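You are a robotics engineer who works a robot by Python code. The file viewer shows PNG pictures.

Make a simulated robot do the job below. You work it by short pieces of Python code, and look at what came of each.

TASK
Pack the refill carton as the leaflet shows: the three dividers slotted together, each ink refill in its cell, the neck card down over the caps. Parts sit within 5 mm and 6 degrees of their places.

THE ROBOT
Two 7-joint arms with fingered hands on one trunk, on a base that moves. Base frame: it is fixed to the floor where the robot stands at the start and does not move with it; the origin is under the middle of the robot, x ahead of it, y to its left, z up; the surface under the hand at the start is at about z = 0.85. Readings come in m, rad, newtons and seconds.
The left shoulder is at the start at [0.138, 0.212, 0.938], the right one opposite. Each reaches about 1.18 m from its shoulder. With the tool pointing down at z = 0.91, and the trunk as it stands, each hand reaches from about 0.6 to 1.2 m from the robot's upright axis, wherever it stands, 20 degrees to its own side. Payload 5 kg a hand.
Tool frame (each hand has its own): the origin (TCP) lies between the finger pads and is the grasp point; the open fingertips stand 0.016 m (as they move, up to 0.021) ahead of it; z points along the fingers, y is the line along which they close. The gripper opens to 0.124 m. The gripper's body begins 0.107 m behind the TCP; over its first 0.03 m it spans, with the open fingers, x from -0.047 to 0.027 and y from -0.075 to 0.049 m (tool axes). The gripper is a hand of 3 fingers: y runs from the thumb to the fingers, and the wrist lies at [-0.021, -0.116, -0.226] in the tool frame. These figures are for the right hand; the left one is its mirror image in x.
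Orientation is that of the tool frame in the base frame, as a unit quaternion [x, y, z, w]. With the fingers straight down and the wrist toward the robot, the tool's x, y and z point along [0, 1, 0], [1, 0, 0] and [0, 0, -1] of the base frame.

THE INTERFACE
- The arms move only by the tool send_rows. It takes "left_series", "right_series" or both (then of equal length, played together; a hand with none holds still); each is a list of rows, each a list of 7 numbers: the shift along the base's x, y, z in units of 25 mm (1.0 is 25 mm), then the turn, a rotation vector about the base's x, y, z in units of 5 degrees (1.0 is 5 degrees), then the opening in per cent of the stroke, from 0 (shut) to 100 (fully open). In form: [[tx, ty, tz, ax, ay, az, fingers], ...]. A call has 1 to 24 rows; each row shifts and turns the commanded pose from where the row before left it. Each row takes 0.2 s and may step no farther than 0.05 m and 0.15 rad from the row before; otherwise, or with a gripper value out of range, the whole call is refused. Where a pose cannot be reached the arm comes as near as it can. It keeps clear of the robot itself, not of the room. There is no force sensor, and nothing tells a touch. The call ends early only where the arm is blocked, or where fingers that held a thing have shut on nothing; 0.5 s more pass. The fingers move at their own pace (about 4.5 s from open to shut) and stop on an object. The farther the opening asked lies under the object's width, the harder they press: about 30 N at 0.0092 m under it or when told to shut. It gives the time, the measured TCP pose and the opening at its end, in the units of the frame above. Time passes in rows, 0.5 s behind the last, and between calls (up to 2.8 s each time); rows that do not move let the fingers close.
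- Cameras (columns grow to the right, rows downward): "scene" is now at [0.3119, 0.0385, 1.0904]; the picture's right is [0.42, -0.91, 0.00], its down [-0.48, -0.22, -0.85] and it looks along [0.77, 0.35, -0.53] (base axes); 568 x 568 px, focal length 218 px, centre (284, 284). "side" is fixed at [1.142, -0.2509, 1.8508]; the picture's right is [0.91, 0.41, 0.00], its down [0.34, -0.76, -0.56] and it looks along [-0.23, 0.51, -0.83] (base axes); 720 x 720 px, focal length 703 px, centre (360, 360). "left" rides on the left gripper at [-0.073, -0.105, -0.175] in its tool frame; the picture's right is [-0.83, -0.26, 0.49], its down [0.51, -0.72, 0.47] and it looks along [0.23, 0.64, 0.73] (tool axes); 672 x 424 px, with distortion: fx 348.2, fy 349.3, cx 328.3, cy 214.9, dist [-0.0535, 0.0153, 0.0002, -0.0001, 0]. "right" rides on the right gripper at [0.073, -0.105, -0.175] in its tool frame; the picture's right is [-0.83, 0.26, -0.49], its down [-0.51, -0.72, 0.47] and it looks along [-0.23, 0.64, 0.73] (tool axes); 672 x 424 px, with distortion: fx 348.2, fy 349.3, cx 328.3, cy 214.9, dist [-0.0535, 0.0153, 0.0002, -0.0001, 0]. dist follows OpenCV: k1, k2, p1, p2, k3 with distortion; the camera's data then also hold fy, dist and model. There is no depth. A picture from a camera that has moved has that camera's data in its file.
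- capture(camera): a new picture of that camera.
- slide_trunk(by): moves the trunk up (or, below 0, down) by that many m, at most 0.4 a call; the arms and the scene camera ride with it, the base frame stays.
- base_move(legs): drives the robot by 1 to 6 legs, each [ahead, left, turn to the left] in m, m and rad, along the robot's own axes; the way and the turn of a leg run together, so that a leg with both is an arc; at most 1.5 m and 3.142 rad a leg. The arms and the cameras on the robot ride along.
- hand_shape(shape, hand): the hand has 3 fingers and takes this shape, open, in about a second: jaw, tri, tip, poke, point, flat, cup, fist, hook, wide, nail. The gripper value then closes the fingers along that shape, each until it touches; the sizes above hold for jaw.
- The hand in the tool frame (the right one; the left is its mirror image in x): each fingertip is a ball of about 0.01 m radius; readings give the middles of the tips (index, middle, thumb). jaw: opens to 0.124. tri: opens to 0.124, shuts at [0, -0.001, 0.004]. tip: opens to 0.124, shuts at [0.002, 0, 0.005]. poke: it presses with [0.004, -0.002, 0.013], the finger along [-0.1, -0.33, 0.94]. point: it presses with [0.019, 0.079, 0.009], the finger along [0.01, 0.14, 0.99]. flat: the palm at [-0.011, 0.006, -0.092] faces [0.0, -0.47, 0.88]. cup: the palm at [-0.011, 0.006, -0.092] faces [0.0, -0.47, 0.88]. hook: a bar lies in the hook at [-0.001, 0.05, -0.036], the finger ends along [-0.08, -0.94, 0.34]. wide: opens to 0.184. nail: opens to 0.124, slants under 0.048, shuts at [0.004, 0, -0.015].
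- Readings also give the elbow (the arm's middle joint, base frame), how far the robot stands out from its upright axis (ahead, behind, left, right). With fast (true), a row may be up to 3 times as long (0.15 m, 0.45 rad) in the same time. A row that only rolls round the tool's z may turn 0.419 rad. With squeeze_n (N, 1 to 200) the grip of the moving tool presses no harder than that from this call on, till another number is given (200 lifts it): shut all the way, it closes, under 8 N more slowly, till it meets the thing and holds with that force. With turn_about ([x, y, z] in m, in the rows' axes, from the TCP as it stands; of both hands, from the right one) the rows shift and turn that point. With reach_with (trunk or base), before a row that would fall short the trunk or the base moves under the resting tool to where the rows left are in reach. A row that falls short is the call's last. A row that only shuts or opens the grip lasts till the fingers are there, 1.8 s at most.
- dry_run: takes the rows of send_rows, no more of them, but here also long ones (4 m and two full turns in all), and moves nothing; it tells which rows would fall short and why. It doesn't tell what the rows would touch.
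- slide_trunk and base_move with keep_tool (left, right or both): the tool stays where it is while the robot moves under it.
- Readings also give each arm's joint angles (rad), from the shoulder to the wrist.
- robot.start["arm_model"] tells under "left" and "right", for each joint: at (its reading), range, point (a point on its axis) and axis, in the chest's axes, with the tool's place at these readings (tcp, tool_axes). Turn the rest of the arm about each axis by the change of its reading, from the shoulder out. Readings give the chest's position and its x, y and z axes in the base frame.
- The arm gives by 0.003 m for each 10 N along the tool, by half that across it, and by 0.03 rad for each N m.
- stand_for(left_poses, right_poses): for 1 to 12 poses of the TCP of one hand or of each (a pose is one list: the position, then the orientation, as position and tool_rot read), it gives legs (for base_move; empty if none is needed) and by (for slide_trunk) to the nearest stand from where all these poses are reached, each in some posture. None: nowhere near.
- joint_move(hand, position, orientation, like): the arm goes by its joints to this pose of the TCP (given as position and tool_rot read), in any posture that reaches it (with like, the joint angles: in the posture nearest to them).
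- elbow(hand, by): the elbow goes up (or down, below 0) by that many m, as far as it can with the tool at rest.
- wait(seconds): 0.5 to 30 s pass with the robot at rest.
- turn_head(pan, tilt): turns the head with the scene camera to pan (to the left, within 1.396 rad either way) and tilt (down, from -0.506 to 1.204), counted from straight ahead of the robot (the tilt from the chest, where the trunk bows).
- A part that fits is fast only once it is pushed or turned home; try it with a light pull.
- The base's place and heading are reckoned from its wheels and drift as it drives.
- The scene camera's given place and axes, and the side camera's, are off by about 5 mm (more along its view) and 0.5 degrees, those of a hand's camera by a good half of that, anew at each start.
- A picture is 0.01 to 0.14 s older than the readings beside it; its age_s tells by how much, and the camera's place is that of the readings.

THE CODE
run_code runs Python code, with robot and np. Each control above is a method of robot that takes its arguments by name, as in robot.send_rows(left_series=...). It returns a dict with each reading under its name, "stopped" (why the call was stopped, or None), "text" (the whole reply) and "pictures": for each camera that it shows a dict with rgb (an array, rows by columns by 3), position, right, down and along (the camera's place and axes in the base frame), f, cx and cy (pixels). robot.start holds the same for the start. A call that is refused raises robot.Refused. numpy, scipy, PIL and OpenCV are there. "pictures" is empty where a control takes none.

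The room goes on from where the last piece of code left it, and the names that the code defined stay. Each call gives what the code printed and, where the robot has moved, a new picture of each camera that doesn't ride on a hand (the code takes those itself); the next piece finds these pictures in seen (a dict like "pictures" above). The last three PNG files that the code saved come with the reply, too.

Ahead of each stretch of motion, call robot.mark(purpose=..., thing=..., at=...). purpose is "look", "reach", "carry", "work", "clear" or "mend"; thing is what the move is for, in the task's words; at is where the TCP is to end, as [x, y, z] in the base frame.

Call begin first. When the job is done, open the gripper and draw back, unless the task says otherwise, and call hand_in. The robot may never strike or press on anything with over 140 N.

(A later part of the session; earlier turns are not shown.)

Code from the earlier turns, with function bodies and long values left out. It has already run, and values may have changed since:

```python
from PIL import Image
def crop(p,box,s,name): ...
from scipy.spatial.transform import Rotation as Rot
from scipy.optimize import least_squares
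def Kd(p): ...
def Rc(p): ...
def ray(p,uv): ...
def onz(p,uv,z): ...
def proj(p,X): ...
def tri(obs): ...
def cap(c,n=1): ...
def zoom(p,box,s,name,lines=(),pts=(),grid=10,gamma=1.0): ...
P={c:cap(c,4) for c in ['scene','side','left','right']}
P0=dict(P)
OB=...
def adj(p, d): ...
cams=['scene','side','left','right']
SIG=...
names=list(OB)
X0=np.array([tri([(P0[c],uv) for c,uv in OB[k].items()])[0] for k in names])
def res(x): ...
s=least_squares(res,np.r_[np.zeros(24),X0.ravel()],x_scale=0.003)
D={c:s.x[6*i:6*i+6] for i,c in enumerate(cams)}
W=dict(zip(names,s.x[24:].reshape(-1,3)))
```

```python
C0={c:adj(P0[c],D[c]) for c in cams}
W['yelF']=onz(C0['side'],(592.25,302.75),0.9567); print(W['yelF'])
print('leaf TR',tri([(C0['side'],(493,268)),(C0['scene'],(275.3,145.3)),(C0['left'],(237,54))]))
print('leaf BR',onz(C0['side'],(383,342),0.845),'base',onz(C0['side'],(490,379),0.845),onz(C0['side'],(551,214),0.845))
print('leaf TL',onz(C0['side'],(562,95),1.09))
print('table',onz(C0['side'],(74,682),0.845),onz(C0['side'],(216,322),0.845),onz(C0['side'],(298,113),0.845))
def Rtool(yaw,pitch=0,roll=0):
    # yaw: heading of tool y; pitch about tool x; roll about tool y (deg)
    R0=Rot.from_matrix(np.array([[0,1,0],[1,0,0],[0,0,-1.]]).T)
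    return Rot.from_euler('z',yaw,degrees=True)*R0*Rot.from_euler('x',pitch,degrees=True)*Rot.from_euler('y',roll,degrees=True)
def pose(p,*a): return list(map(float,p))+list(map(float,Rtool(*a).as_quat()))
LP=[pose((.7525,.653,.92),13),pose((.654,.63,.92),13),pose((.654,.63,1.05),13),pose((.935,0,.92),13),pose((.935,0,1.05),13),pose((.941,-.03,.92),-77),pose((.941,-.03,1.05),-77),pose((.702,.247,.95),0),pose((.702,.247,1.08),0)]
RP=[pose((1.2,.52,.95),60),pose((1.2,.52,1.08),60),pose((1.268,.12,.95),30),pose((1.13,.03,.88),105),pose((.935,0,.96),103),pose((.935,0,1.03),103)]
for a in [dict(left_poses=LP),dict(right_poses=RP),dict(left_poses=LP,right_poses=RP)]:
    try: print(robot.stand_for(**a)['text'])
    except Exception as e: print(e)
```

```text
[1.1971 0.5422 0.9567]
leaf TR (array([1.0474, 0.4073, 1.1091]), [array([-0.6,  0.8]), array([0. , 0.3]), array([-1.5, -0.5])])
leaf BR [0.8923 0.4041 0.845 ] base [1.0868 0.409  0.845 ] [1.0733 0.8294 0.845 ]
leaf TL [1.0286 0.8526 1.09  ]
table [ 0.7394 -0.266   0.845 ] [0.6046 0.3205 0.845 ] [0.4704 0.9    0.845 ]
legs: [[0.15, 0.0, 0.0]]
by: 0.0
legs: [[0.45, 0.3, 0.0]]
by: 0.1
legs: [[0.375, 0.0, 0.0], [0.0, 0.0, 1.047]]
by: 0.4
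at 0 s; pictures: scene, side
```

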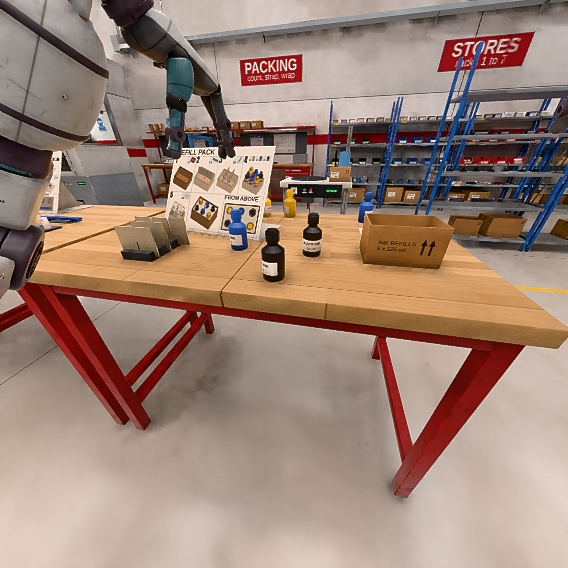

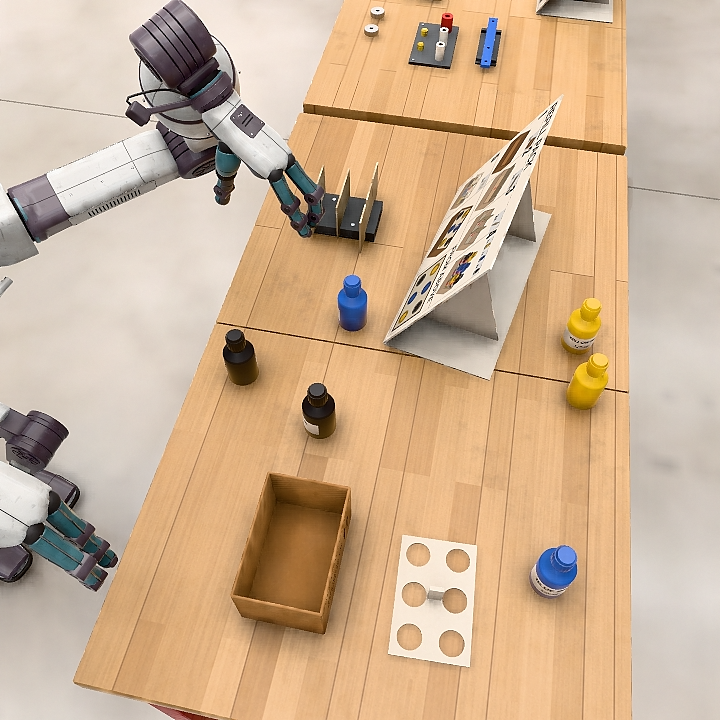

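```python
AM=robot.start['arm_model']; S=robot.start
def chest(S): return np.array(S['chest position']),np.array(S['chest axes']).T
def rodr(a,t):
    K=np.array([[0,-a[2],a[1]],[a[2],0,-a[0]],[-a[1],a[0],0]]);return np.eye(3)+np.sin(t)*K+(1-np.cos(t))*K@K
AMn={h:{k:np.array(v,float) for k,v in AM[h].items()} for h in AM}
def fk(h,q,ch):
    m=AMn[h];R=np.eye(3);t=np.zeros(3);pts=[]
    for i in range(7):
        a=m['axis'][i]/np.linalg.norm(m['axis'][i]);p=m['point'][i]
        pts.append(R@p+t)
        Ri=rodr(a,q[i]-m['at'][i]);t=t+R@(p-Ri@p);R=R@Ri
    c,Rch=ch
    return c+Rch@(R@m['tcp']+t),Rch@R@m['tool_axes'].T,c+np.array(pts)@Rch.T
for h in AM: print(fk(h,S[h+'_joint angles'],chest(S)))
def ik(h,p,R,q0,ch,w=0.002):
    lo,hi=AMn[h]['range'].T;q0=np.clip(q0,lo+1e-3,hi-1e-3);Rm=R.as_matrix()
    def f(q):
        a,b,_=fk(h,q,ch);return np.r_[a-p,0.2*Rot.from_matrix(b@Rm.T).as_rotvec(),w*(q-q0)]
    s=least_squares(f,q0,bounds=(lo,hi));return s.x,np.linalg.norm(s.fun[:6])
def rows_to(p0,R0,p1,R1,g):
    return list(map(float,np.r_[(np.array(p1)-p0)/.025,np.degrees((R1*R0.inv()).as_rotvec())/5,g]))
q=np.array(S['left_joint angles'])
for ps in LP:
    q,e=ik('left',np.array(ps[:3]),Rot.from_quat(ps[3:]),q,chest(S));print(np.array(ps[:3]),q,round(e,4),fk('left',q,chest(S))[2][3])
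p=np.array(S['left_position']);R=Rot.from_quat(S['left_tool_rot']);rows=[]
for ps in [pose((.7525,.653,.92),13),pose((.7525,.653,1.05),13),pose((.935,0,1.05),13),pose((.935,0,.91),13),pose((.935,0,1.0),13),pose((.654,.63,.92),13),pose((.654,.63,1.05),13),pose((.941,-.03,1.05),-77),pose((.941,-.03,.91),-77)]:
    rows.append(rows_to(p,R,ps[:3],Rot.from_quat(ps[3:]),20));p=np.array(ps[:3]);R=Rot.from_quat(ps[3:])
print(robot.dry_run(left_series=rows)['text'])
```

```text
(array([0.6964, 0.386 , 1.0985]), array([[-0.002 ,  1.    , -0.0011],
       [ 1.    ,  0.002 ,  0.0006],
       [ 0.0007, -0.0011, -1.    ]]), array([[0.1382, 0.1277, 0.937 ],
       [0.1382, 0.2115, 0.937 ],
       [0.2138, 0.3335, 0.9378],
       [0.4077, 0.6071, 0.9686],
       [0.4786, 0.5612, 1.0875],
       [0.5808, 0.407 , 1.3242],
       [0.6138, 0.4071, 1.2802]]))
(array([ 0.7357, -0.158 ,  1.1256]), array([[ 0.0029,  1.0001, -0.0008],
       [ 1.    , -0.0029, -0.0002],
       [-0.0002, -0.0008, -1.0001]]), array([[ 0.1382, -0.1282,  0.937 ],
       [ 0.1382, -0.2119,  0.937 ],
       [ 0.248 , -0.3007,  0.9629],
       [ 0.516 , -0.4856,  1.0488],
       [ 0.5693, -0.3992,  1.1534],
       [ 0.62  , -0.1789,  1.3512],
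       [ 0.6531, -0.179 ,  1.3072]]))
[0.7525 0.653  0.92  ] [ 2.0123  1.3919 -0.7395  1.5995  1.2865 -1.4849  0.345 ] 0.0 [0.2499 0.6779 0.9281]
[0.654 0.63  0.92 ] [ 1.9967  1.6439 -0.8     1.8535  1.4405 -1.4     0.4423] 0.0 [0.1376 0.6905 0.9637]
[0.654 0.63  1.05 ] [ 2.261   1.4245 -0.7026  1.686   1.3596 -1.7773  0.3686] 0.0 [0.2325 0.6814 0.9579]
[0.935 0.    0.92 ] [ 2.3246  0.3163 -1.0993  1.428   0.8515 -1.7955  1.0941] 0.0 [0.6029 0.33   0.9505]
[0.935 0.    1.05 ] [ 2.4987  0.2422 -1.051   1.2469  0.9107 -1.8648  0.9869] 0.0 [0.6004 0.296  1.0335]
[ 0.941 -0.03   0.92 ] [ 2.2221  0.195  -0.7449  1.0436  1.4025 -1.6519 -0.5817] 0.0 [0.6123 0.2804 0.9119]
[ 0.941 -0.03   1.05 ] [ 2.4439  0.1135 -0.7228  0.8017  1.4327 -1.7439 -0.6209] 0.0 [0.6101 0.2421 1.0178]
[0.702 0.247 0.95 ] [ 2.0185  0.8504 -0.5586  2.127   1.147  -2.007   0.8717] 0.0 [0.4615 0.5585 0.8647]
[0.702 0.247 1.08 ] [ 2.4173  0.8581 -0.7797  1.9325  1.3358 -2.0071  0.8788] 0.0 [0.4666 0.5569 0.9912]
every row is in reach
left fingertips at the last pose, as now bent (base frame): [[0.948, -0.1, 0.905], [0.972, -0.095, 0.904], [0.925, 0.041, 0.908]]
at 0 s; pictures: scene, side
```

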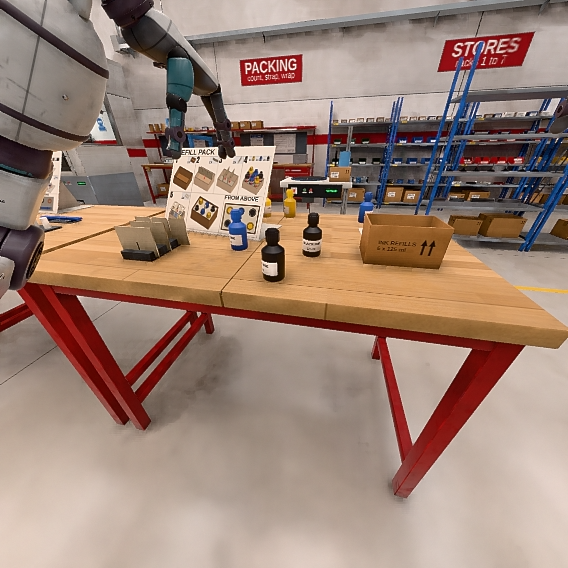

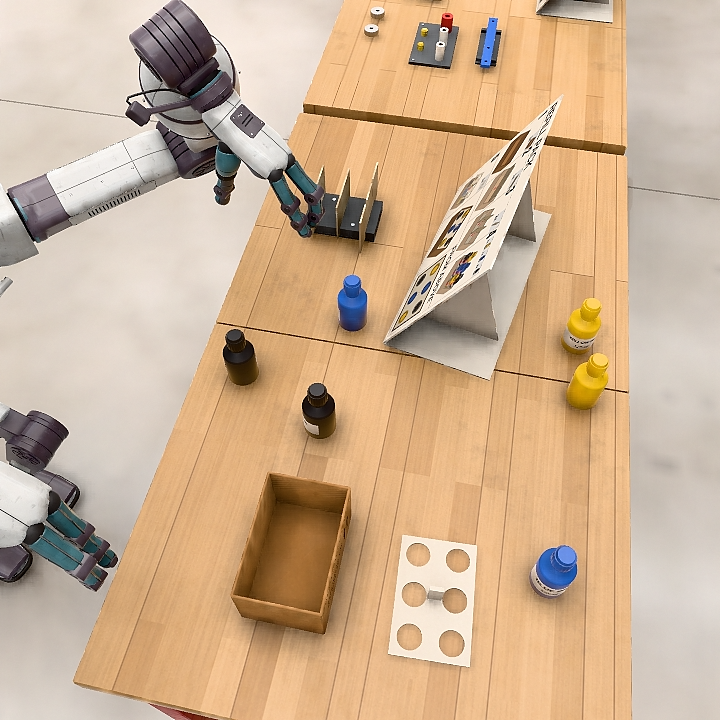

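```python
print([onz(C0['side'],uv,z) for uv,z in [((80,495),0.15),((30,565),0.1)]])
print('leg R',onz(C0['scene'],(400,495),0.0),'leg L',onz(C0['scene'],(143,428),0.0),onz(C0['scene'],(375,358),0.0))
robot.mark(purpose='reach',thing='long divider',at=[0.7525,0.653,0.92])
S=robot.slide_trunk(by=0.32,keep_tool='both');print(S['text'])
```

```text
[array([0.1992, 0.0955, 0.15  ]), array([ 0.1722, -0.0986,  0.1   ])]
leg R [ 0.7483 -0.2238  0.    ] leg L [0.5084 0.8602 0.    ] [ 1.3734 -0.0808  0.    ]
t: 5.4
left_position: [0.6948, 0.3855, 1.0994]
left_tool_rot: [0.707, 0.707, 0.0, -0.001]
left_opening: 0.1237
left_shape: jaw
left_fingertips: [[-0.0089, 0.0706, 0.0041], [0.016, 0.0711, 0.0051], [-0.0002, -0.0716, 0.0019]]
left_joint angles: [1.527, 1.246, -0.855, 2.014, 1.129, -1.363, 0.693]
left_elbow: [0.2358, 0.655, 1.1999]
right_position: [0.7354, -0.157, 1.1255]
right_tool_rot: [0.708, 0.707, -0.001, -0.001]
right_opening: 0.1237
right_shape: jaw
right_fingertips: [[0.0092, 0.0712, 0.0039], [-0.0171, 0.072, 0.0053], [-0.0001, -0.0717, 0.0016]]
right_joint angles: [1.868, 0.843, -1.189, 1.993, 1.019, -1.555, 1.054]
right_elbow: [0.4098, -0.5469, 1.2242]
trunk travel left (down, up): [-0.456, 0.107]
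robot x, y, heading: [0.0026, -0.0005, -0.005]
stands out: [0.831, 0.26, 0.747, 0.635]
chest position: [0.0497, 0.0, 1.27]
chest axes: [[0.9042, 0.0, -0.4272], [0.0, 1.0, 0.0], [0.4272, 0.0, 0.9042]]
head pan, tilt: [0.428, 0.553]
at 5 s; pictures: scene, side
```

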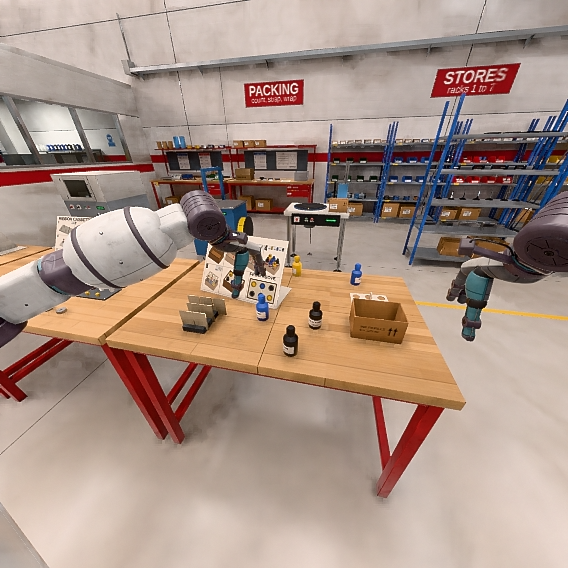

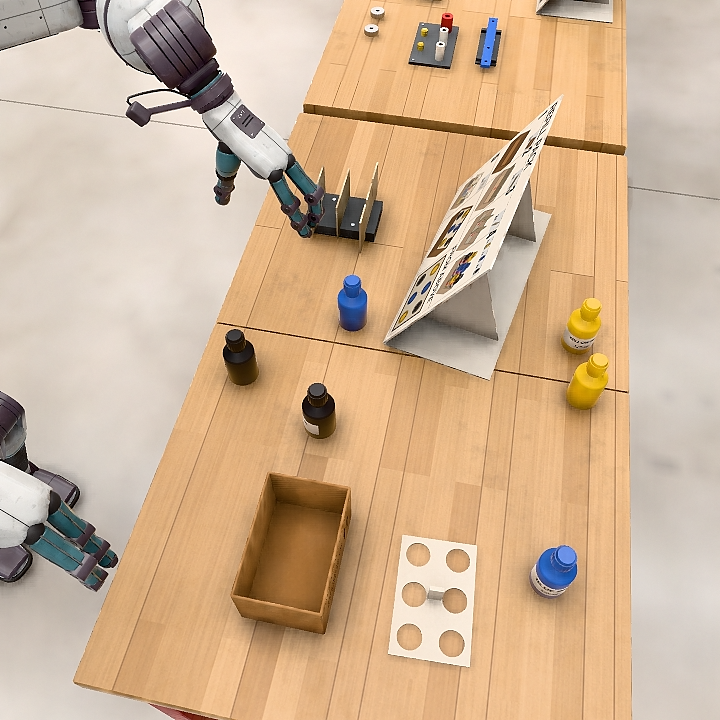

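```python
ch1=chest(S); q1={h:np.array(S[h+'_joint angles']) for h in AM}
def chest_at(x,y,hd):
    Rz=Rot.from_euler('z',hd,degrees=True).as_matrix();return np.array([x,y,0])+Rz@ch1[0],Rz@ch1[1]
LT0=np.array([1.047,.407,1.109]);LT1=np.array([1.033,.827,1.109])
def segd(a,b):
    A=np.linspace(a,b,30)[:,None];B=np.concatenate([np.linspace(LT0,LT1,40),np.linspace(LT0,[.892,.404,.845],30)])[None];return np.linalg.norm(A-B,axis=2).min()
def evalstand(x,y,hd,T):
    ch=chest_at(x,y,hd);print('stand',x,y,hd,'u=%.3f'%(x*.974+y*.225))
    for h,n,p,yaw in T:
        q,e=ik(h,np.array(p),Rtool(yaw),q1[h],ch);pts=fk(h,q,ch)[2]
        print('  ',h,n,yaw,np.round(q,2),'err %.4f'%e,'elb',np.round(pts[3],2),'leaf %.3f'%segd(pts[4],pts[5]))
T=[('left','long',(.7525,.653,.92),13),('left','near',(.654,.63,1.05),13),('left','cart',(.935,0,.91),13),('left','cart',(.941,-.03,.91),-77),('left','blackA',(.702,.247,1.07),0),
('left','yelF',(1.197,.542,.945),70),('left','yelN',(1.234,.44,.945),60),('right','yelF',(1.197,.542,.945),65),('right','yelN',(1.234,.44,.945),55),('right','blueF',(1.268,.1215,.945),25),('right','card',(1.128,.032,.87),105),('right','card',(.935,0,.96),103),('right','obs',(.7354,-.157,1.1255),0),('right','blackA',(.702,.247,1.07),60)]
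evalstand(.3,.15,13,T);evalstand(.32,.22,13,T);evalstand(.33,.15,25,T)
```

```text
stand 0.3 0.15 13 u=0.326
   left long 13 [ 1.25  1.55 -1.11  2.32  0.8  -0.95  1.02] err 0.0000 elb [0.25 0.85 1.24] leaf 0.406
   left near 13 [ 1.55  1.82 -1.11  2.51  1.22 -1.02  0.84] err 0.0126 elb [0.14 0.81 1.32] leaf 0.519
   left cart 13 [ 1.49 -0.03 -1.38  1.77  0.41 -1.86  1.49] err 0.0000 elb [0.74 0.42 1.03] leaf 0.234
   left cart -77 [ 1.53  0.08 -1.28  1.61  1.2  -1.18 -0.19] err 0.0000 elb [0.74 0.47 1.05] leaf 0.180
   left blackA 0 [ 1.77  0.49 -1.18  2.51  1.13 -2.01  1.56] err 0.0413 elb [0.69 0.66 1.17] leaf 0.360
   left yelF 70 [ 1.71  0.34 -1.17  1.08  0.52 -1.71  1.57] err 0.0000 elb [0.72 0.6  1.14] leaf 0.050
   left yelN 60 [ 1.73  0.19 -1.21  0.99  0.53 -1.63  1.49] err 0.0001 elb [0.75 0.53 1.14] leaf 0.049
   right yelF 65 [ 1.76 -0.04 -1.13  0.67  1.25 -1.02 -0.32] err 0.0001 elb [0.86 0.11 1.16] leaf 0.095
   right yelN 55 [ 1.74  0.17 -1.18  0.89  1.21 -1.01 -0.1 ] err 0.0001 elb [0.88 0.02 1.15] leaf 0.164
   right blueF 25 [ 1.7   0.71 -1.24  1.33  1.06 -1.03  0.42] err 0.0000 elb [ 0.84 -0.24  1.15] leaf 0.380
   right card 105 [ 1.38  0.76 -0.84  1.27  1.69 -1.49 -1.28] err 0.0001 elb [ 0.78 -0.28  1.07] leaf 0.499
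   right card 103 [ 1.35  1.21 -0.94  1.95  1.89 -1.26 -0.97] err 0.0001 elb [ 0.68 -0.43  1.16] leaf 0.525
   right obs 0 [ 2.14  1.93 -1.31  2.51  1.6  -1.43  0.8 ] err 0.0565 elb [ 0.39 -0.52  1.25] leaf 0.772
   right blackA 60 [ 1.82  0.73 -1.23  2.51  1.25 -1.44  0.91] err 0.0295 elb [ 0.84 -0.24  1.2 ] leaf 0.468
stand 0.32 0.22 13 u=0.361
   left long 13 [ 1.21  1.49 -1.09  2.45  0.69 -1.1   1.16] err 0.0000 elb [0.29 0.92 1.22] leaf 0.406
   left near 13 [ 1.62  1.7  -1.11  2.51  1.38 -1.17  0.85] err 0.0527 elb [0.21 0.9  1.29] leaf 0.479
   left cart 13 [ 1.5  -0.16 -1.42  1.68  0.4  -1.88  1.54] err 0.0000 elb [0.76 0.42 1.04] leaf 0.222
   left cart -77 [ 1.54 -0.03 -1.32  1.56  1.14 -1.16 -0.11] err 0.0000 elb [0.77 0.49 1.05] leaf 0.161
   left blackA 0 [ 1.92  0.3  -1.36  2.51  1.16 -2.01  1.83] err 0.0316 elb [0.77 0.65 1.23] leaf 0.332
   left yelF 70 [ 1.68  0.3  -1.18  1.18  0.51 -1.81  1.66] err 0.0000 elb [0.75 0.65 1.12] leaf 0.046
   left yelN 60 [ 1.72  0.14 -1.22  1.07  0.51 -1.72  1.58] err 0.0000 elb [0.78 0.58 1.13] leaf 0.046
   right yelF 65 [ 1.71  0.18 -1.18  1.01  1.25 -1.05 -0.18] err 0.0001 elb [0.89 0.08 1.13] leaf 0.102
   right yelN 55 [ 1.71  0.35 -1.2   1.13  1.22 -1.03 -0.03] err 0.0001 elb [ 0.9  -0.    1.14] leaf 0.166
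   right blueF 25 [ 1.67  0.85 -1.22  1.42  1.11 -1.01  0.38] err 0.0000 elb [ 0.83 -0.22  1.16] leaf 0.380
   right card 105 [ 1.33  0.88 -0.8   1.32  1.74 -1.5  -1.34] err 0.0001 elb [ 0.77 -0.25  1.07] leaf 0.499
   right card 103 [ 1.44  1.38 -1.1   1.97  2.02 -1.21 -1.12] err 0.0001 elb [ 0.65 -0.4   1.21] leaf 0.525
   right obs 0 [ 2.23  2.16 -1.36  2.51  1.61 -1.38  0.56] err 0.0384 elb [ 0.3  -0.43  1.22] leaf 0.781
   right blackA 60 [ 1.8   0.91 -1.18  2.51  1.47 -1.38  0.73] err 0.0616 elb [ 0.82 -0.25  1.21] leaf 0.427
stand 0.33 0.15 25 u=0.355
   left long 13 [ 1.24  1.28 -1.01  2.29  0.82 -1.1   0.85] err 0.0000 elb [0.23 0.83 1.16] leaf 0.406
   left near 13 [ 1.44  1.54 -0.95  2.51  1.16 -1.16  0.84] err 0.0052 elb [0.14 0.82 1.26] leaf 0.525
   left cart 13 [ 1.47 -0.22 -1.47  1.74  0.4  -1.84  1.45] err 0.0000 elb [0.72 0.41 1.03] leaf 0.243
   left cart -77 [ 1.51 -0.12 -1.35  1.56  1.2  -1.19 -0.23] err 0.0000 elb [0.72 0.46 1.04] leaf 0.190
   left blackA 0 [ 1.75  0.3  -1.22  2.51  1.07 -2.01  1.51] err 0.0320 elb [0.67 0.66 1.15] leaf 0.376
   left yelF 70 [ 1.73  0.1  -1.23  0.99  0.52 -1.67  1.55] err 0.0001 elb [0.72 0.58 1.14] leaf 0.052
   left yelN 60 [ 1.75 -0.05 -1.27  0.9   0.53 -1.59  1.47] err 0.0001 elb [0.75 0.51 1.15] leaf 0.052
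   right yelF 65 [ 1.71  0.36 -1.19  1.11  1.21 -1.03 -0.03] err 0.0001 elb [0.94 0.05 1.14] leaf 0.112
   right yelN 55 [ 1.7   0.54 -1.21  1.24  1.17 -1.02  0.13] err 0.0001 elb [ 0.94 -0.04  1.14] leaf 0.168
   right blueF 25 [ 1.64  1.07 -1.24  1.58  1.06 -1.01  0.57] err 0.0000 elb [ 0.87 -0.27  1.18] leaf 0.380
   right card 105 [ 1.2   1.14 -0.81  1.51  1.87 -1.3  -1.24] err 0.0001 elb [ 0.81 -0.33  1.12] leaf 0.499
   right card 103 [ 1.71  1.61 -1.46  2.11  2.04 -1.02 -1.05] err 0.0001 elb [ 0.7  -0.44  1.26] leaf 0.525
   right obs 0 [ 2.39  2.33 -1.35  2.51  1.74 -1.6   0.58] err 0.0762 elb [ 0.38 -0.47  1.16] leaf 0.800
   right blackA 60 [ 1.85  0.88 -1.21  2.51  1.44 -1.49  0.96] err 0.0726 elb [ 0.93 -0.19  1.22] leaf 0.415
at 5 s; pictures: none, as the robot has not moved
```

```python
T=[('left','long',(.7525,.653,.92),13),('left','near',(.654,.63,1.05),13),('left','cart',(.935,0,.91),13),('left','cart',(.935,0,1.06),13),('left','cart',(.941,-.03,.91),-77),('left','blackA',(.702,.247,1.07),-30),('left','blackA',(.702,.247,.945),-30),('left','blueN',(.824,.425,.945),0),('right','obs',(.86,-.26,1.02),20),('right','hold',(.948,-.06,.915),13)]
evalstand(.18,0,0,T);evalstand(.16,-.03,0,T)
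def handcam(h,p,R):
    s=1 if h=='right' else -1
    S0=robot.start;R0=Rot.from_quat(S0[h+'_tool_rot']);p0=np.array(S0[h+'_position'])
    q=dict(P0[h]);dR=R*R0.inv();q['position']=np.array(p)+dR.apply(P0[h]['position']-p0)
    for k in ['right','down','along']:q[k]=dR.apply(P0[h][k])
    return q
for p,yaw in [((.86,-.26,1.02),20),((.86,-.25,1.02),35),((.85,-.22,1.04),30),((.88,-.22,1.03),45)]:
    c=handcam('right',p,Rtool(yaw));print(p,yaw,c['position']);print(proj(c,[W['cNLt'],W['cFLt'],W['cFRt'],W['cNRt'],(.916,.08,1.05),(.953,-.08,1.05)]).round().tolist())
```

```text
stand 0.18 0 0 u=0.175
   left long 13 [ 1.34  1.73 -1.24  1.9   1.15 -0.66  0.67] err 0.0000 elb [0.22 0.69 1.3 ] leaf 0.406
   left near 13 [ 1.61  2.   -1.27  2.14  1.36 -0.84  0.53] err 0.0000 elb [0.1  0.66 1.34] leaf 0.530
   left cart 13 [ 1.49  0.45 -1.19  1.82  0.49 -1.68  1.34] err 0.0000 elb [0.64 0.39 1.05] leaf 0.296
   left cart 13 [ 1.7   0.45 -1.14  1.86  0.7  -1.83  1.33] err 0.0000 elb [0.68 0.39 1.14] leaf 0.328
   left cart -77 [ 1.48  0.48 -1.05  1.54  1.37 -1.21 -0.48] err 0.0000 elb [0.64 0.4  1.06] leaf 0.251
   left blackA -30 [ 1.45  1.39 -0.87  2.45  1.3  -1.17  0.54] err 0.0000 elb [0.36 0.68 1.22] leaf 0.477
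   left blackA -30 [ 1.26  1.39 -1.03  2.42  1.   -0.97  0.59] err 0.0000 elb [0.35 0.68 1.2 ] leaf 0.414
   left blueN 0 [ 1.29  1.43 -1.    2.09  0.97 -1.    0.79] err 0.0000 elb [0.33 0.68 1.21] leaf 0.326
   right obs 20 [ 1.69  1.18 -1.22  2.1   1.13 -1.12  0.61] err 0.0000 elb [ 0.46 -0.64  1.2 ] leaf 0.793
   right hold 13 [ 1.64  0.69 -1.35  1.85  0.77 -1.23  0.97] err 0.0000 elb [ 0.62 -0.49  1.13] leaf 0.549
stand 0.16 -0.03 0 u=0.149
   left long 13 [ 1.33  1.7  -1.21  1.8   1.24 -0.65  0.55] err 0.0000 elb [0.22 0.66 1.29] leaf 0.406
   left near 13 [ 1.59  1.96 -1.25  2.05  1.4  -0.84  0.46] err 0.0000 elb [0.1  0.64 1.33] leaf 0.530
   left cart 13 [ 1.49  0.49 -1.17  1.79  0.51 -1.63  1.29] err 0.0000 elb [0.61 0.38 1.06] leaf 0.314
   left cart 13 [ 1.7   0.49 -1.12  1.83  0.71 -1.79  1.28] err 0.0000 elb [0.65 0.38 1.14] leaf 0.346
   left cart -77 [ 1.48  0.49 -1.01  1.49  1.4  -1.23 -0.55] err 0.0000 elb [0.61 0.38 1.06] leaf 0.267
   left blackA -30 [ 1.44  1.43 -0.87  2.38  1.35 -1.13  0.44] err 0.0000 elb [0.32 0.65 1.23] leaf 0.477
   left blackA -30 [ 1.27  1.42 -1.03  2.36  1.07 -0.92  0.5 ] err 0.0000 elb [0.32 0.65 1.21] leaf 0.414
   left blueN 0 [ 1.3   1.42 -0.99  2.01  1.03 -0.96  0.7 ] err 0.0000 elb [0.32 0.65 1.21] leaf 0.326
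   right obs 20 [ 1.69  1.09 -1.22  2.06  1.1  -1.16  0.64] err 0.0000 elb [ 0.47 -0.65  1.19] leaf 0.793
   right hold 13 [ 1.66  0.61 -1.36  1.77  0.77 -1.23  0.97] err 0.0000 elb [ 0.62 -0.49  1.12] leaf 0.549
(0.86, -0.26, 1.02) 20 [ 0.7369 -0.2283  1.1941]
[[-2.0, 15.0], [112.0, -16.0], [251.0, 91.0], [181.0, 148.0], [53.0, -144.0], [249.0, 14.0]]
(0.86, -0.25, 1.02) 35 [ 0.7329 -0.2513  1.1941]
[[112.0, 20.0], [209.0, 9.0], [308.0, 116.0], [232.0, 152.0], [187.0, -94.0], [317.0, 43.0]]
(0.85, -0.22, 1.04) 30 [ 0.7233 -0.2102  1.2141]
[[107.0, 60.0], [199.0, 36.0], [306.0, 139.0], [239.0, 187.0], [177.0, -54.0], [317.0, 81.0]]
(0.88, -0.22, 1.03) 45 [ 0.7551 -0.2433  1.2041]
[[156.0, 51.0], [251.0, 48.0], [331.0, 159.0], [247.0, 189.0], [238.0, -44.0], [342.0, 93.0]]
at 5 s; pictures: none, as the robot has not moved
```

```python
from scipy.spatial.transform import Slerp
from scipy.ndimage import gaussian_filter1d
def cur(h): return np.array(S[h+'_position']),Rot.from_quat(S[h+'_tool_rot'])
def ypr(R):
    R0=Rtool(0);M=(R*R0.inv());e=M.as_euler('ZYX',degrees=True);return e  # yaw,pitch,roll
G={'left':100.,'right':100.}
def path(h,wps,v=0.036,w=0.125,blend=0.03,n=None,start=None):
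    # wps: list of (pos,R or None); a path with rounded corners and eased ends
    p,R=start or cur(h);ps=[p];Rs=[R]
    for a,b in wps: ps.append(np.array(a,float));Rs.append(Rs[-1] if b is None else b)
    ps=np.array(ps);d=[max(np.linalg.norm(ps[i+1]-ps[i])/v,(Rs[i+1]*Rs[i].inv()).magnitude()/w,1e-3) for i in range(len(ps)-1)]
    t=np.r_[0,np.cumsum(d)];N=2001;tt=np.linspace(0,t[-1],N)
    rv=(Slerp(t,Rot.concatenate(Rs))(tt)*R.inv()).as_rotvec()
    X=np.c_[np.array([np.interp(tt,t,ps[:,k]) for k in range(3)]).T,rv]
    k=min(int(blend/v/t[-1]*N),N//3)
    if len(wps)>1 and k>0:
        Xp=np.r_[2*X[0]-X[k:0:-1],X,2*X[-1]-X[-2:-k-2:-1]];ker=np.ones(2*k+1)/(2*k+1)
        X=np.array([np.convolve(Xp[:,j],ker,'valid') for j in range(6)]).T
    if n is None: n=int(np.ceil(t[-1]+2)) if t[-1]>2 else max(2,int(np.ceil(t[-1]*2)))
    wt=np.minimum(np.minimum(np.arange(1,n+1),np.arange(n,0,-1))/3,1);s=np.r_[0,np.cumsum(wt)]/wt.sum()*t[-1]
    Y=np.array([np.interp(s,tt,X[:,j]) for j in range(6)]).T
    return [(y[:3],Rot.from_rotvec(y[3:])*R) for y in Y]
def mkrows(pl,g):
    n=len(pl)-1;g=np.broadcast_to(g,n) if not callable(g) else [g(i,pl[i+1][0]) for i in range(n)]
    return [rows_to(*pl[i],*pl[i+1],g[i]) for i in range(n)]
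def show(h):
    p,R=cur(h);print(h,'p',p,'ypr',ypr(R).round(2),'open',S[h+'_opening'],'tips',S[h+'_fingertips'],'elbow',S[h+'_elbow'],'q',S[h+'_joint angles'],'t',S['t'],'stopped',S['stopped'])
def send(L=None,R=None,**kw):
    global S
    if L and R:
        n=max(len(L),len(R));L=L+[[0]*6+[L[-1][6]]]*(n-len(L));R=R+[[0]*6+[R[-1][6]]]*(n-len(R))
    n=len(L or R)
    for i in range(0,n,24):
        a={}
        if L:a['left_series']=L[i:i+24];G['left']=L[-1][6]
        if R:a['right_series']=R[i:i+24];G['right']=R[-1][6]
        S=robot.send_rows(**a,**kw)
        if S['stopped']: print('STOPPED',S['stopped']);break
    if L:show('left')
    if R:show('right')
    assert not S['stopped']
def dry(L=None,R=None):
    if L and R:
        n=max(len(L),len(R));L=L+[[0]*6+[L[-1][6]]]*(n-len(L));R=R+[[0]*6+[R[-1][6]]]*(n-len(R))
    a={}
    if L:a['left_series']=L[:24]
    if R:a['right_series']=R[:24]
    t=robot.dry_run(**a)['text'];print(len(L or R),'rows:',t.split('\n')[0] if t.startswith('every') else t);return t.startswith('every')
S=robot.base_move(legs=[[0.17,0,0]]);print(S['text'])
```

```text
t: 7.5
left_position: [0.8611, 0.389, 1.1001]
left_tool_rot: [0.706, 0.709, 0.0, 0.0]
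left_opening: 0.1236
left_shape: jaw
left_fingertips: [[-0.0089, 0.0706, 0.0041], [0.016, 0.0711, 0.0051], [-0.0002, -0.0716, 0.0019]]
left_joint angles: [1.529, 1.244, -0.853, 2.014, 1.129, -1.363, 0.693]
left_elbow: [0.3992, 0.6563, 1.1975]
right_position: [0.9021, -0.1523, 1.1275]
right_tool_rot: [0.706, 0.708, 0.0, 0.0]
right_opening: 0.1238
right_shape: jaw
right_fingertips: [[0.0092, 0.0712, 0.0039], [-0.0171, 0.072, 0.0053], [-0.0001, -0.0717, 0.0016]]
right_joint angles: [1.869, 0.843, -1.189, 1.993, 1.019, -1.557, 1.054]
right_elbow: [0.5795, -0.5461, 1.2254]
trunk travel left (down, up): [-0.454, 0.109]
robot x, y, heading: [0.1678, 0.001, 0.005]
stands out: [0.83, 0.26, 0.747, 0.635]
chest position: [0.2148, 0.0002, 1.2698]
chest axes: [[0.9045, 0.0042, -0.4265], [-0.0047, 1.0, 0.0], [0.4264, 0.002, 0.9045]]
head pan, tilt: [0.428, 0.555]
at 8 s; pictures: scene, side
```

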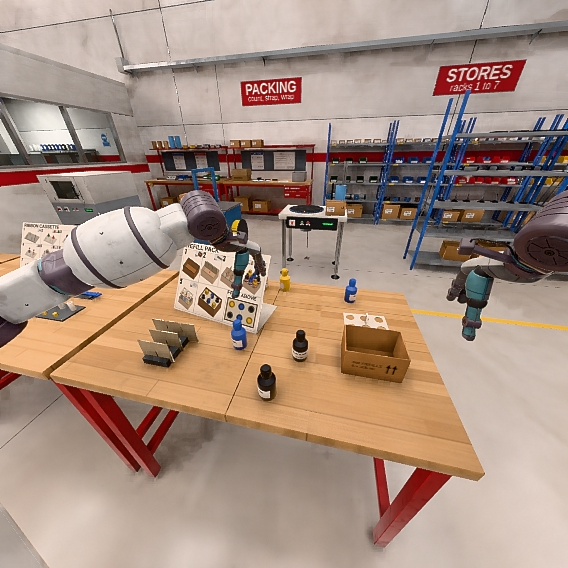

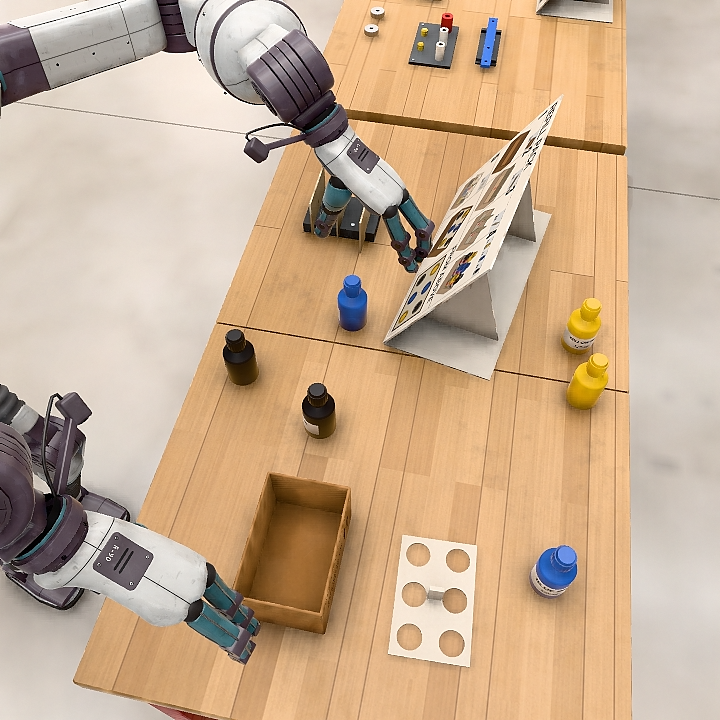

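```python
def snap(cs=('side','left','right'),n=3):
    o={c:cap(c,n) for c in cs};o['S']=robot.capture(camera='scene');o['scene']=o['S']['pictures']['scene'];return o
SN={};SN['a0']=snap()
S=SN['a0']['S']
robot.mark(purpose='reach',thing='long divider',at=[0.7525,0.653,0.92])
L=mkrows(path('left',[((.7525,.653,1.03),Rtool(12.8)),((.7525,.653,.975),None)],n=16),np.maximum(np.linspace(92,5,16),20))
R=mkrows(path('right',[((.88,-.24,1.08),Rtool(32,-20))],n=10),100)
if dry(L,R):
    send(L,R)
    SN['a1']=snap()
    Image.fromarray(np.vstack([np.hstack([SN[k][c]['rgb'] for c in ['left','right']]) for k in ['a0','a1']])).save('a.png')
```

```text
Traceback (most recent call last):
  File "code13", line 7, in <module>
    L=mkrows(path('left',[((.7525,.653,1.03),Rtool(12.8)),((.7525,.653,.975),None)],n=16),np.maximum(np.linspace(92,5,16),20))
             ~~~~^^^^^^^^^^^^^^^^^^^^^^^^^^^^^^^^^^^^^^^^^^^^^^^^^^^^^^^^^^^^^^^^^^^^^^^^
  File "code12", line 10, in path
    p,R=start or cur(h);ps=[p];Rs=[R]
                 ~~~^^^
  File "code12", line 4, in cur
    def cur(h): return np.array(S[h+'_position']),Rot.from_quat(S[h+'_tool_rot'])
                                ~^^^^^^^^^^^^^^^
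KeyError: 'left_position'
at 8 s; pictures: none, as the robot has not moved
```

```python
print(S.keys(),S['text'])
r=robot.dry_run(left_series=[[0,0,0,0,0,0,100]]);print(r.keys())
```

```text
dict_keys(['stopped', 'text', 'taken', 'pictures']) taken
dict_keys(['stopped', 'text', 'every row is in reach', 'left fingertips at the last pose, as now bent (base frame)', 'pictures'])
at 8 s; pictures: scene, side
```

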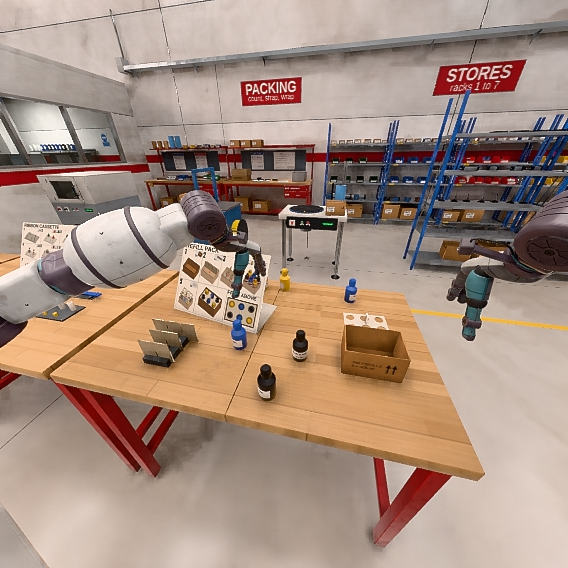

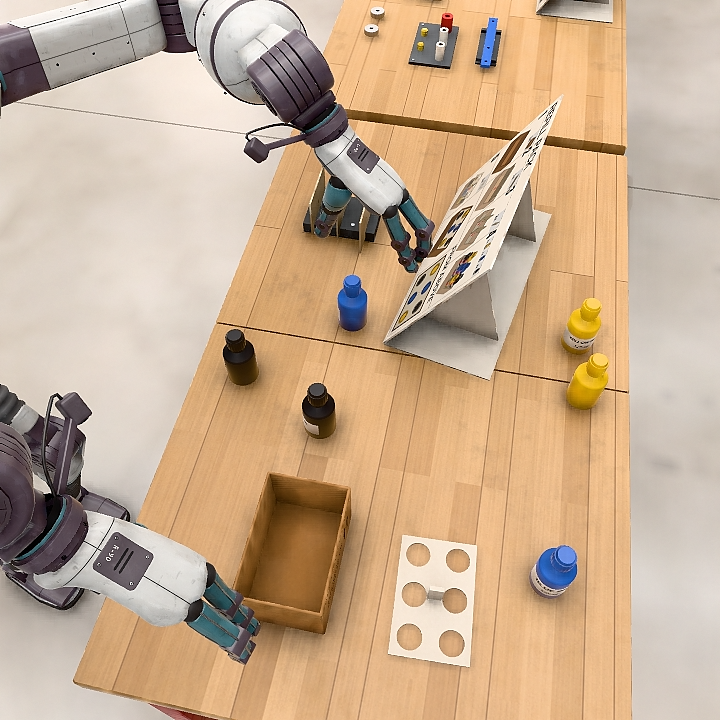

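```python
S={'t':7.5,'stopped':None,'left_position':[0.8611,0.389,1.1001],'left_tool_rot':[0.706,0.709,0,0],'right_position':[0.9021,-0.1523,1.1275],'right_tool_rot':[0.706,0.708,0,0]}
SN['a0']['S']=S
def snap(cs=('side','left','right'),n=3):
    o={c:cap(c,n) for c in cs};o['S']={k:v for k,v in S.items() if k!='pictures'};o['scene']=cap('scene');return o
robot.mark(purpose='reach',thing='long divider',at=[0.7525,0.653,0.92])
L=mkrows(path('left',[((.7525,.653,1.03),Rtool(12.8)),((.7525,.653,.975),None)],n=16),np.maximum(np.linspace(92,5,16),20))
R=mkrows(path('right',[((.88,-.24,1.08),Rtool(32,-20))],n=10),100)
if dry(L,R):
    send(L,R)
    SN['a1']=snap()
    Image.fromarray(np.vstack([np.hstack([SN[k][c]['rgb'] for c in ['left','right']]) for k in ['a0','a1']])).save('a.png')
```

```text
16 rows: every row is in reach
left p [0.7522 0.6532 0.9739] ypr [12.75 -0.05 -0.25] open 0.0235 tips [[-0.0079, 0.0216, 0.0052], [0.0153, 0.0202, 0.0047], [-0.0003, -0.0232, 0.0039]] elbow [0.2067, 0.6907, 1.3087] q [1.262, 1.74, -1.056, 1.894, 1.262, -0.74, 0.588] t 11.2 stopped None
right p [ 0.8803 -0.2427  1.0803] ypr [ 32.08 -19.74   0.  ] open 0.1238 tips [[0.0092, 0.0712, 0.0039], [-0.0171, 0.072, 0.0053], [-0.0001, -0.0717, 0.0016]] elbow [0.4112, -0.6552, 1.203] q [1.606, 1.253, -1.121, 2.1, 1.171, -0.738, 0.386] t 11.2 stopped None
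at 11 s; pictures: scene, side, a.png
```

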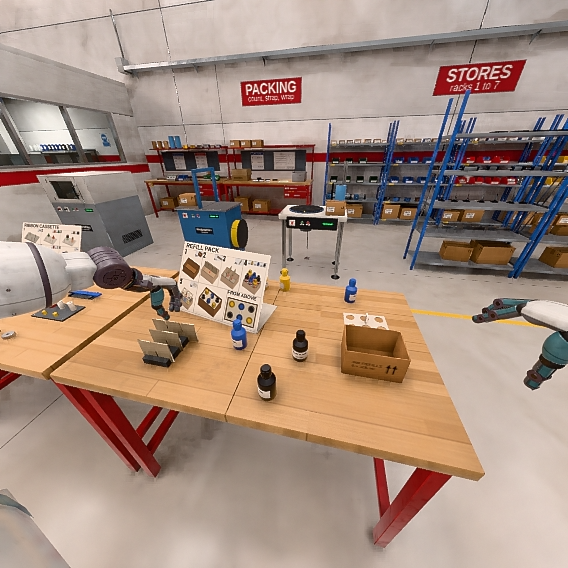

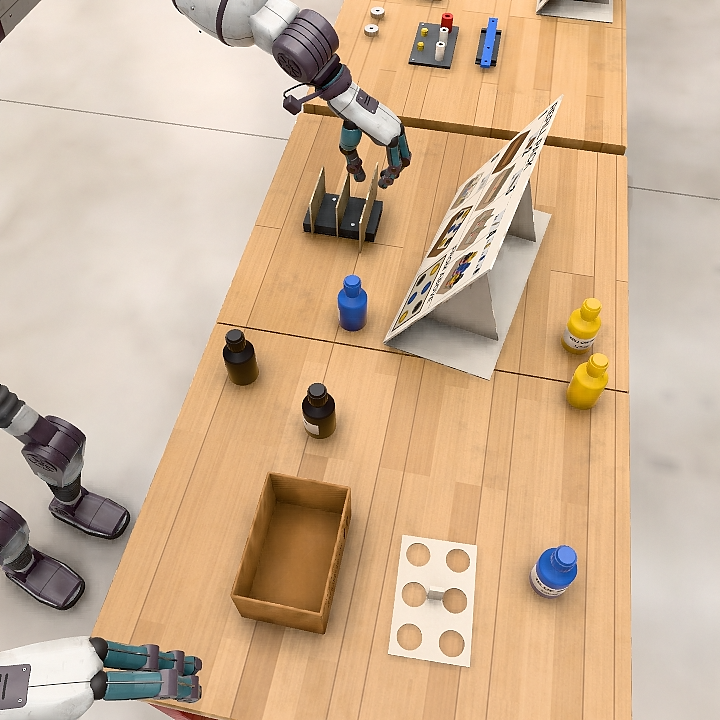

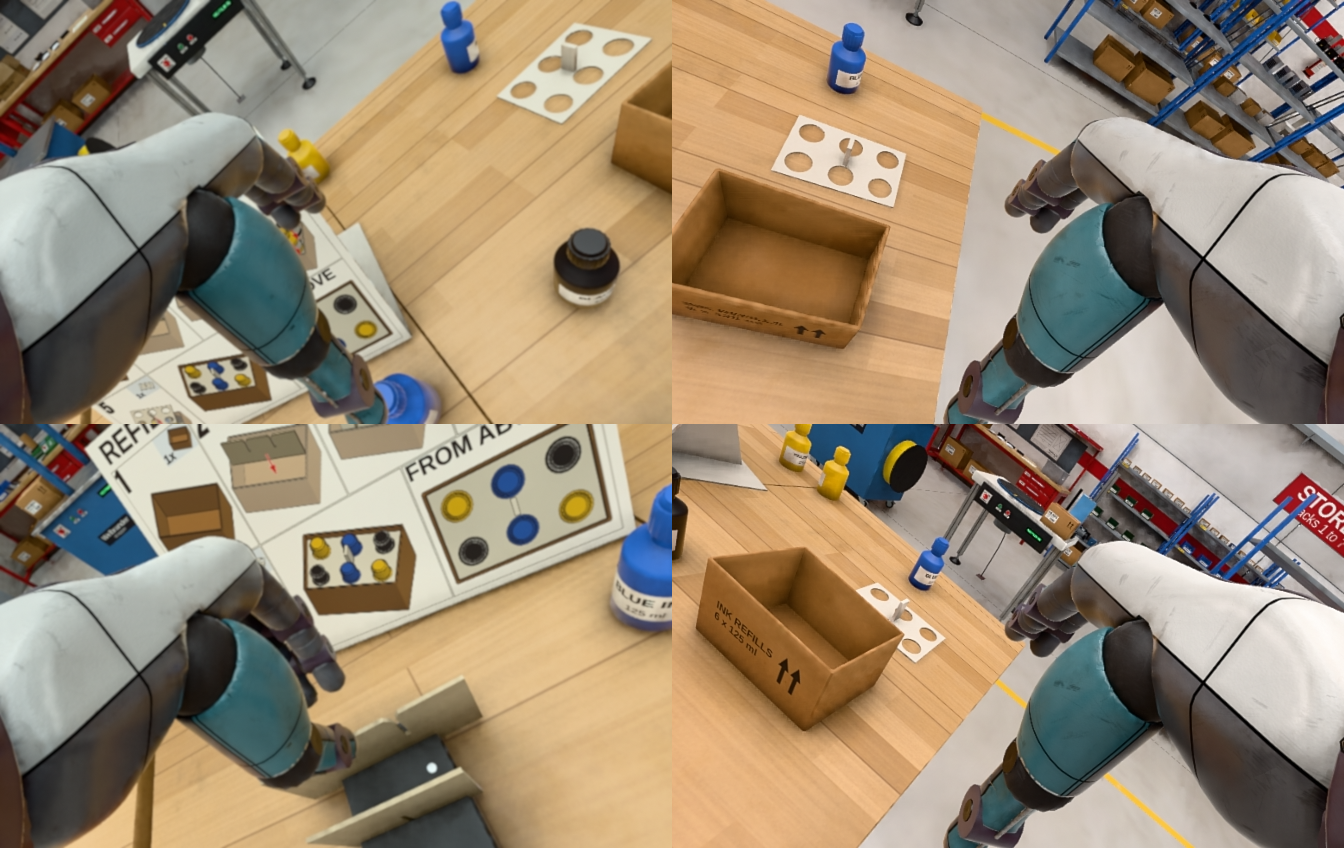

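```python
zoom(SN['a1']['left'],(290,230,510,424),5,'a.png')
zoom(SN['a0']['right'],(0,90,260,360),4,'b.png')
zoom(SN['a1']['right'],(10,0,290,320),4,'c.png')
```

```text
at 11 s; pictures: a.png, b.png, c.png
```

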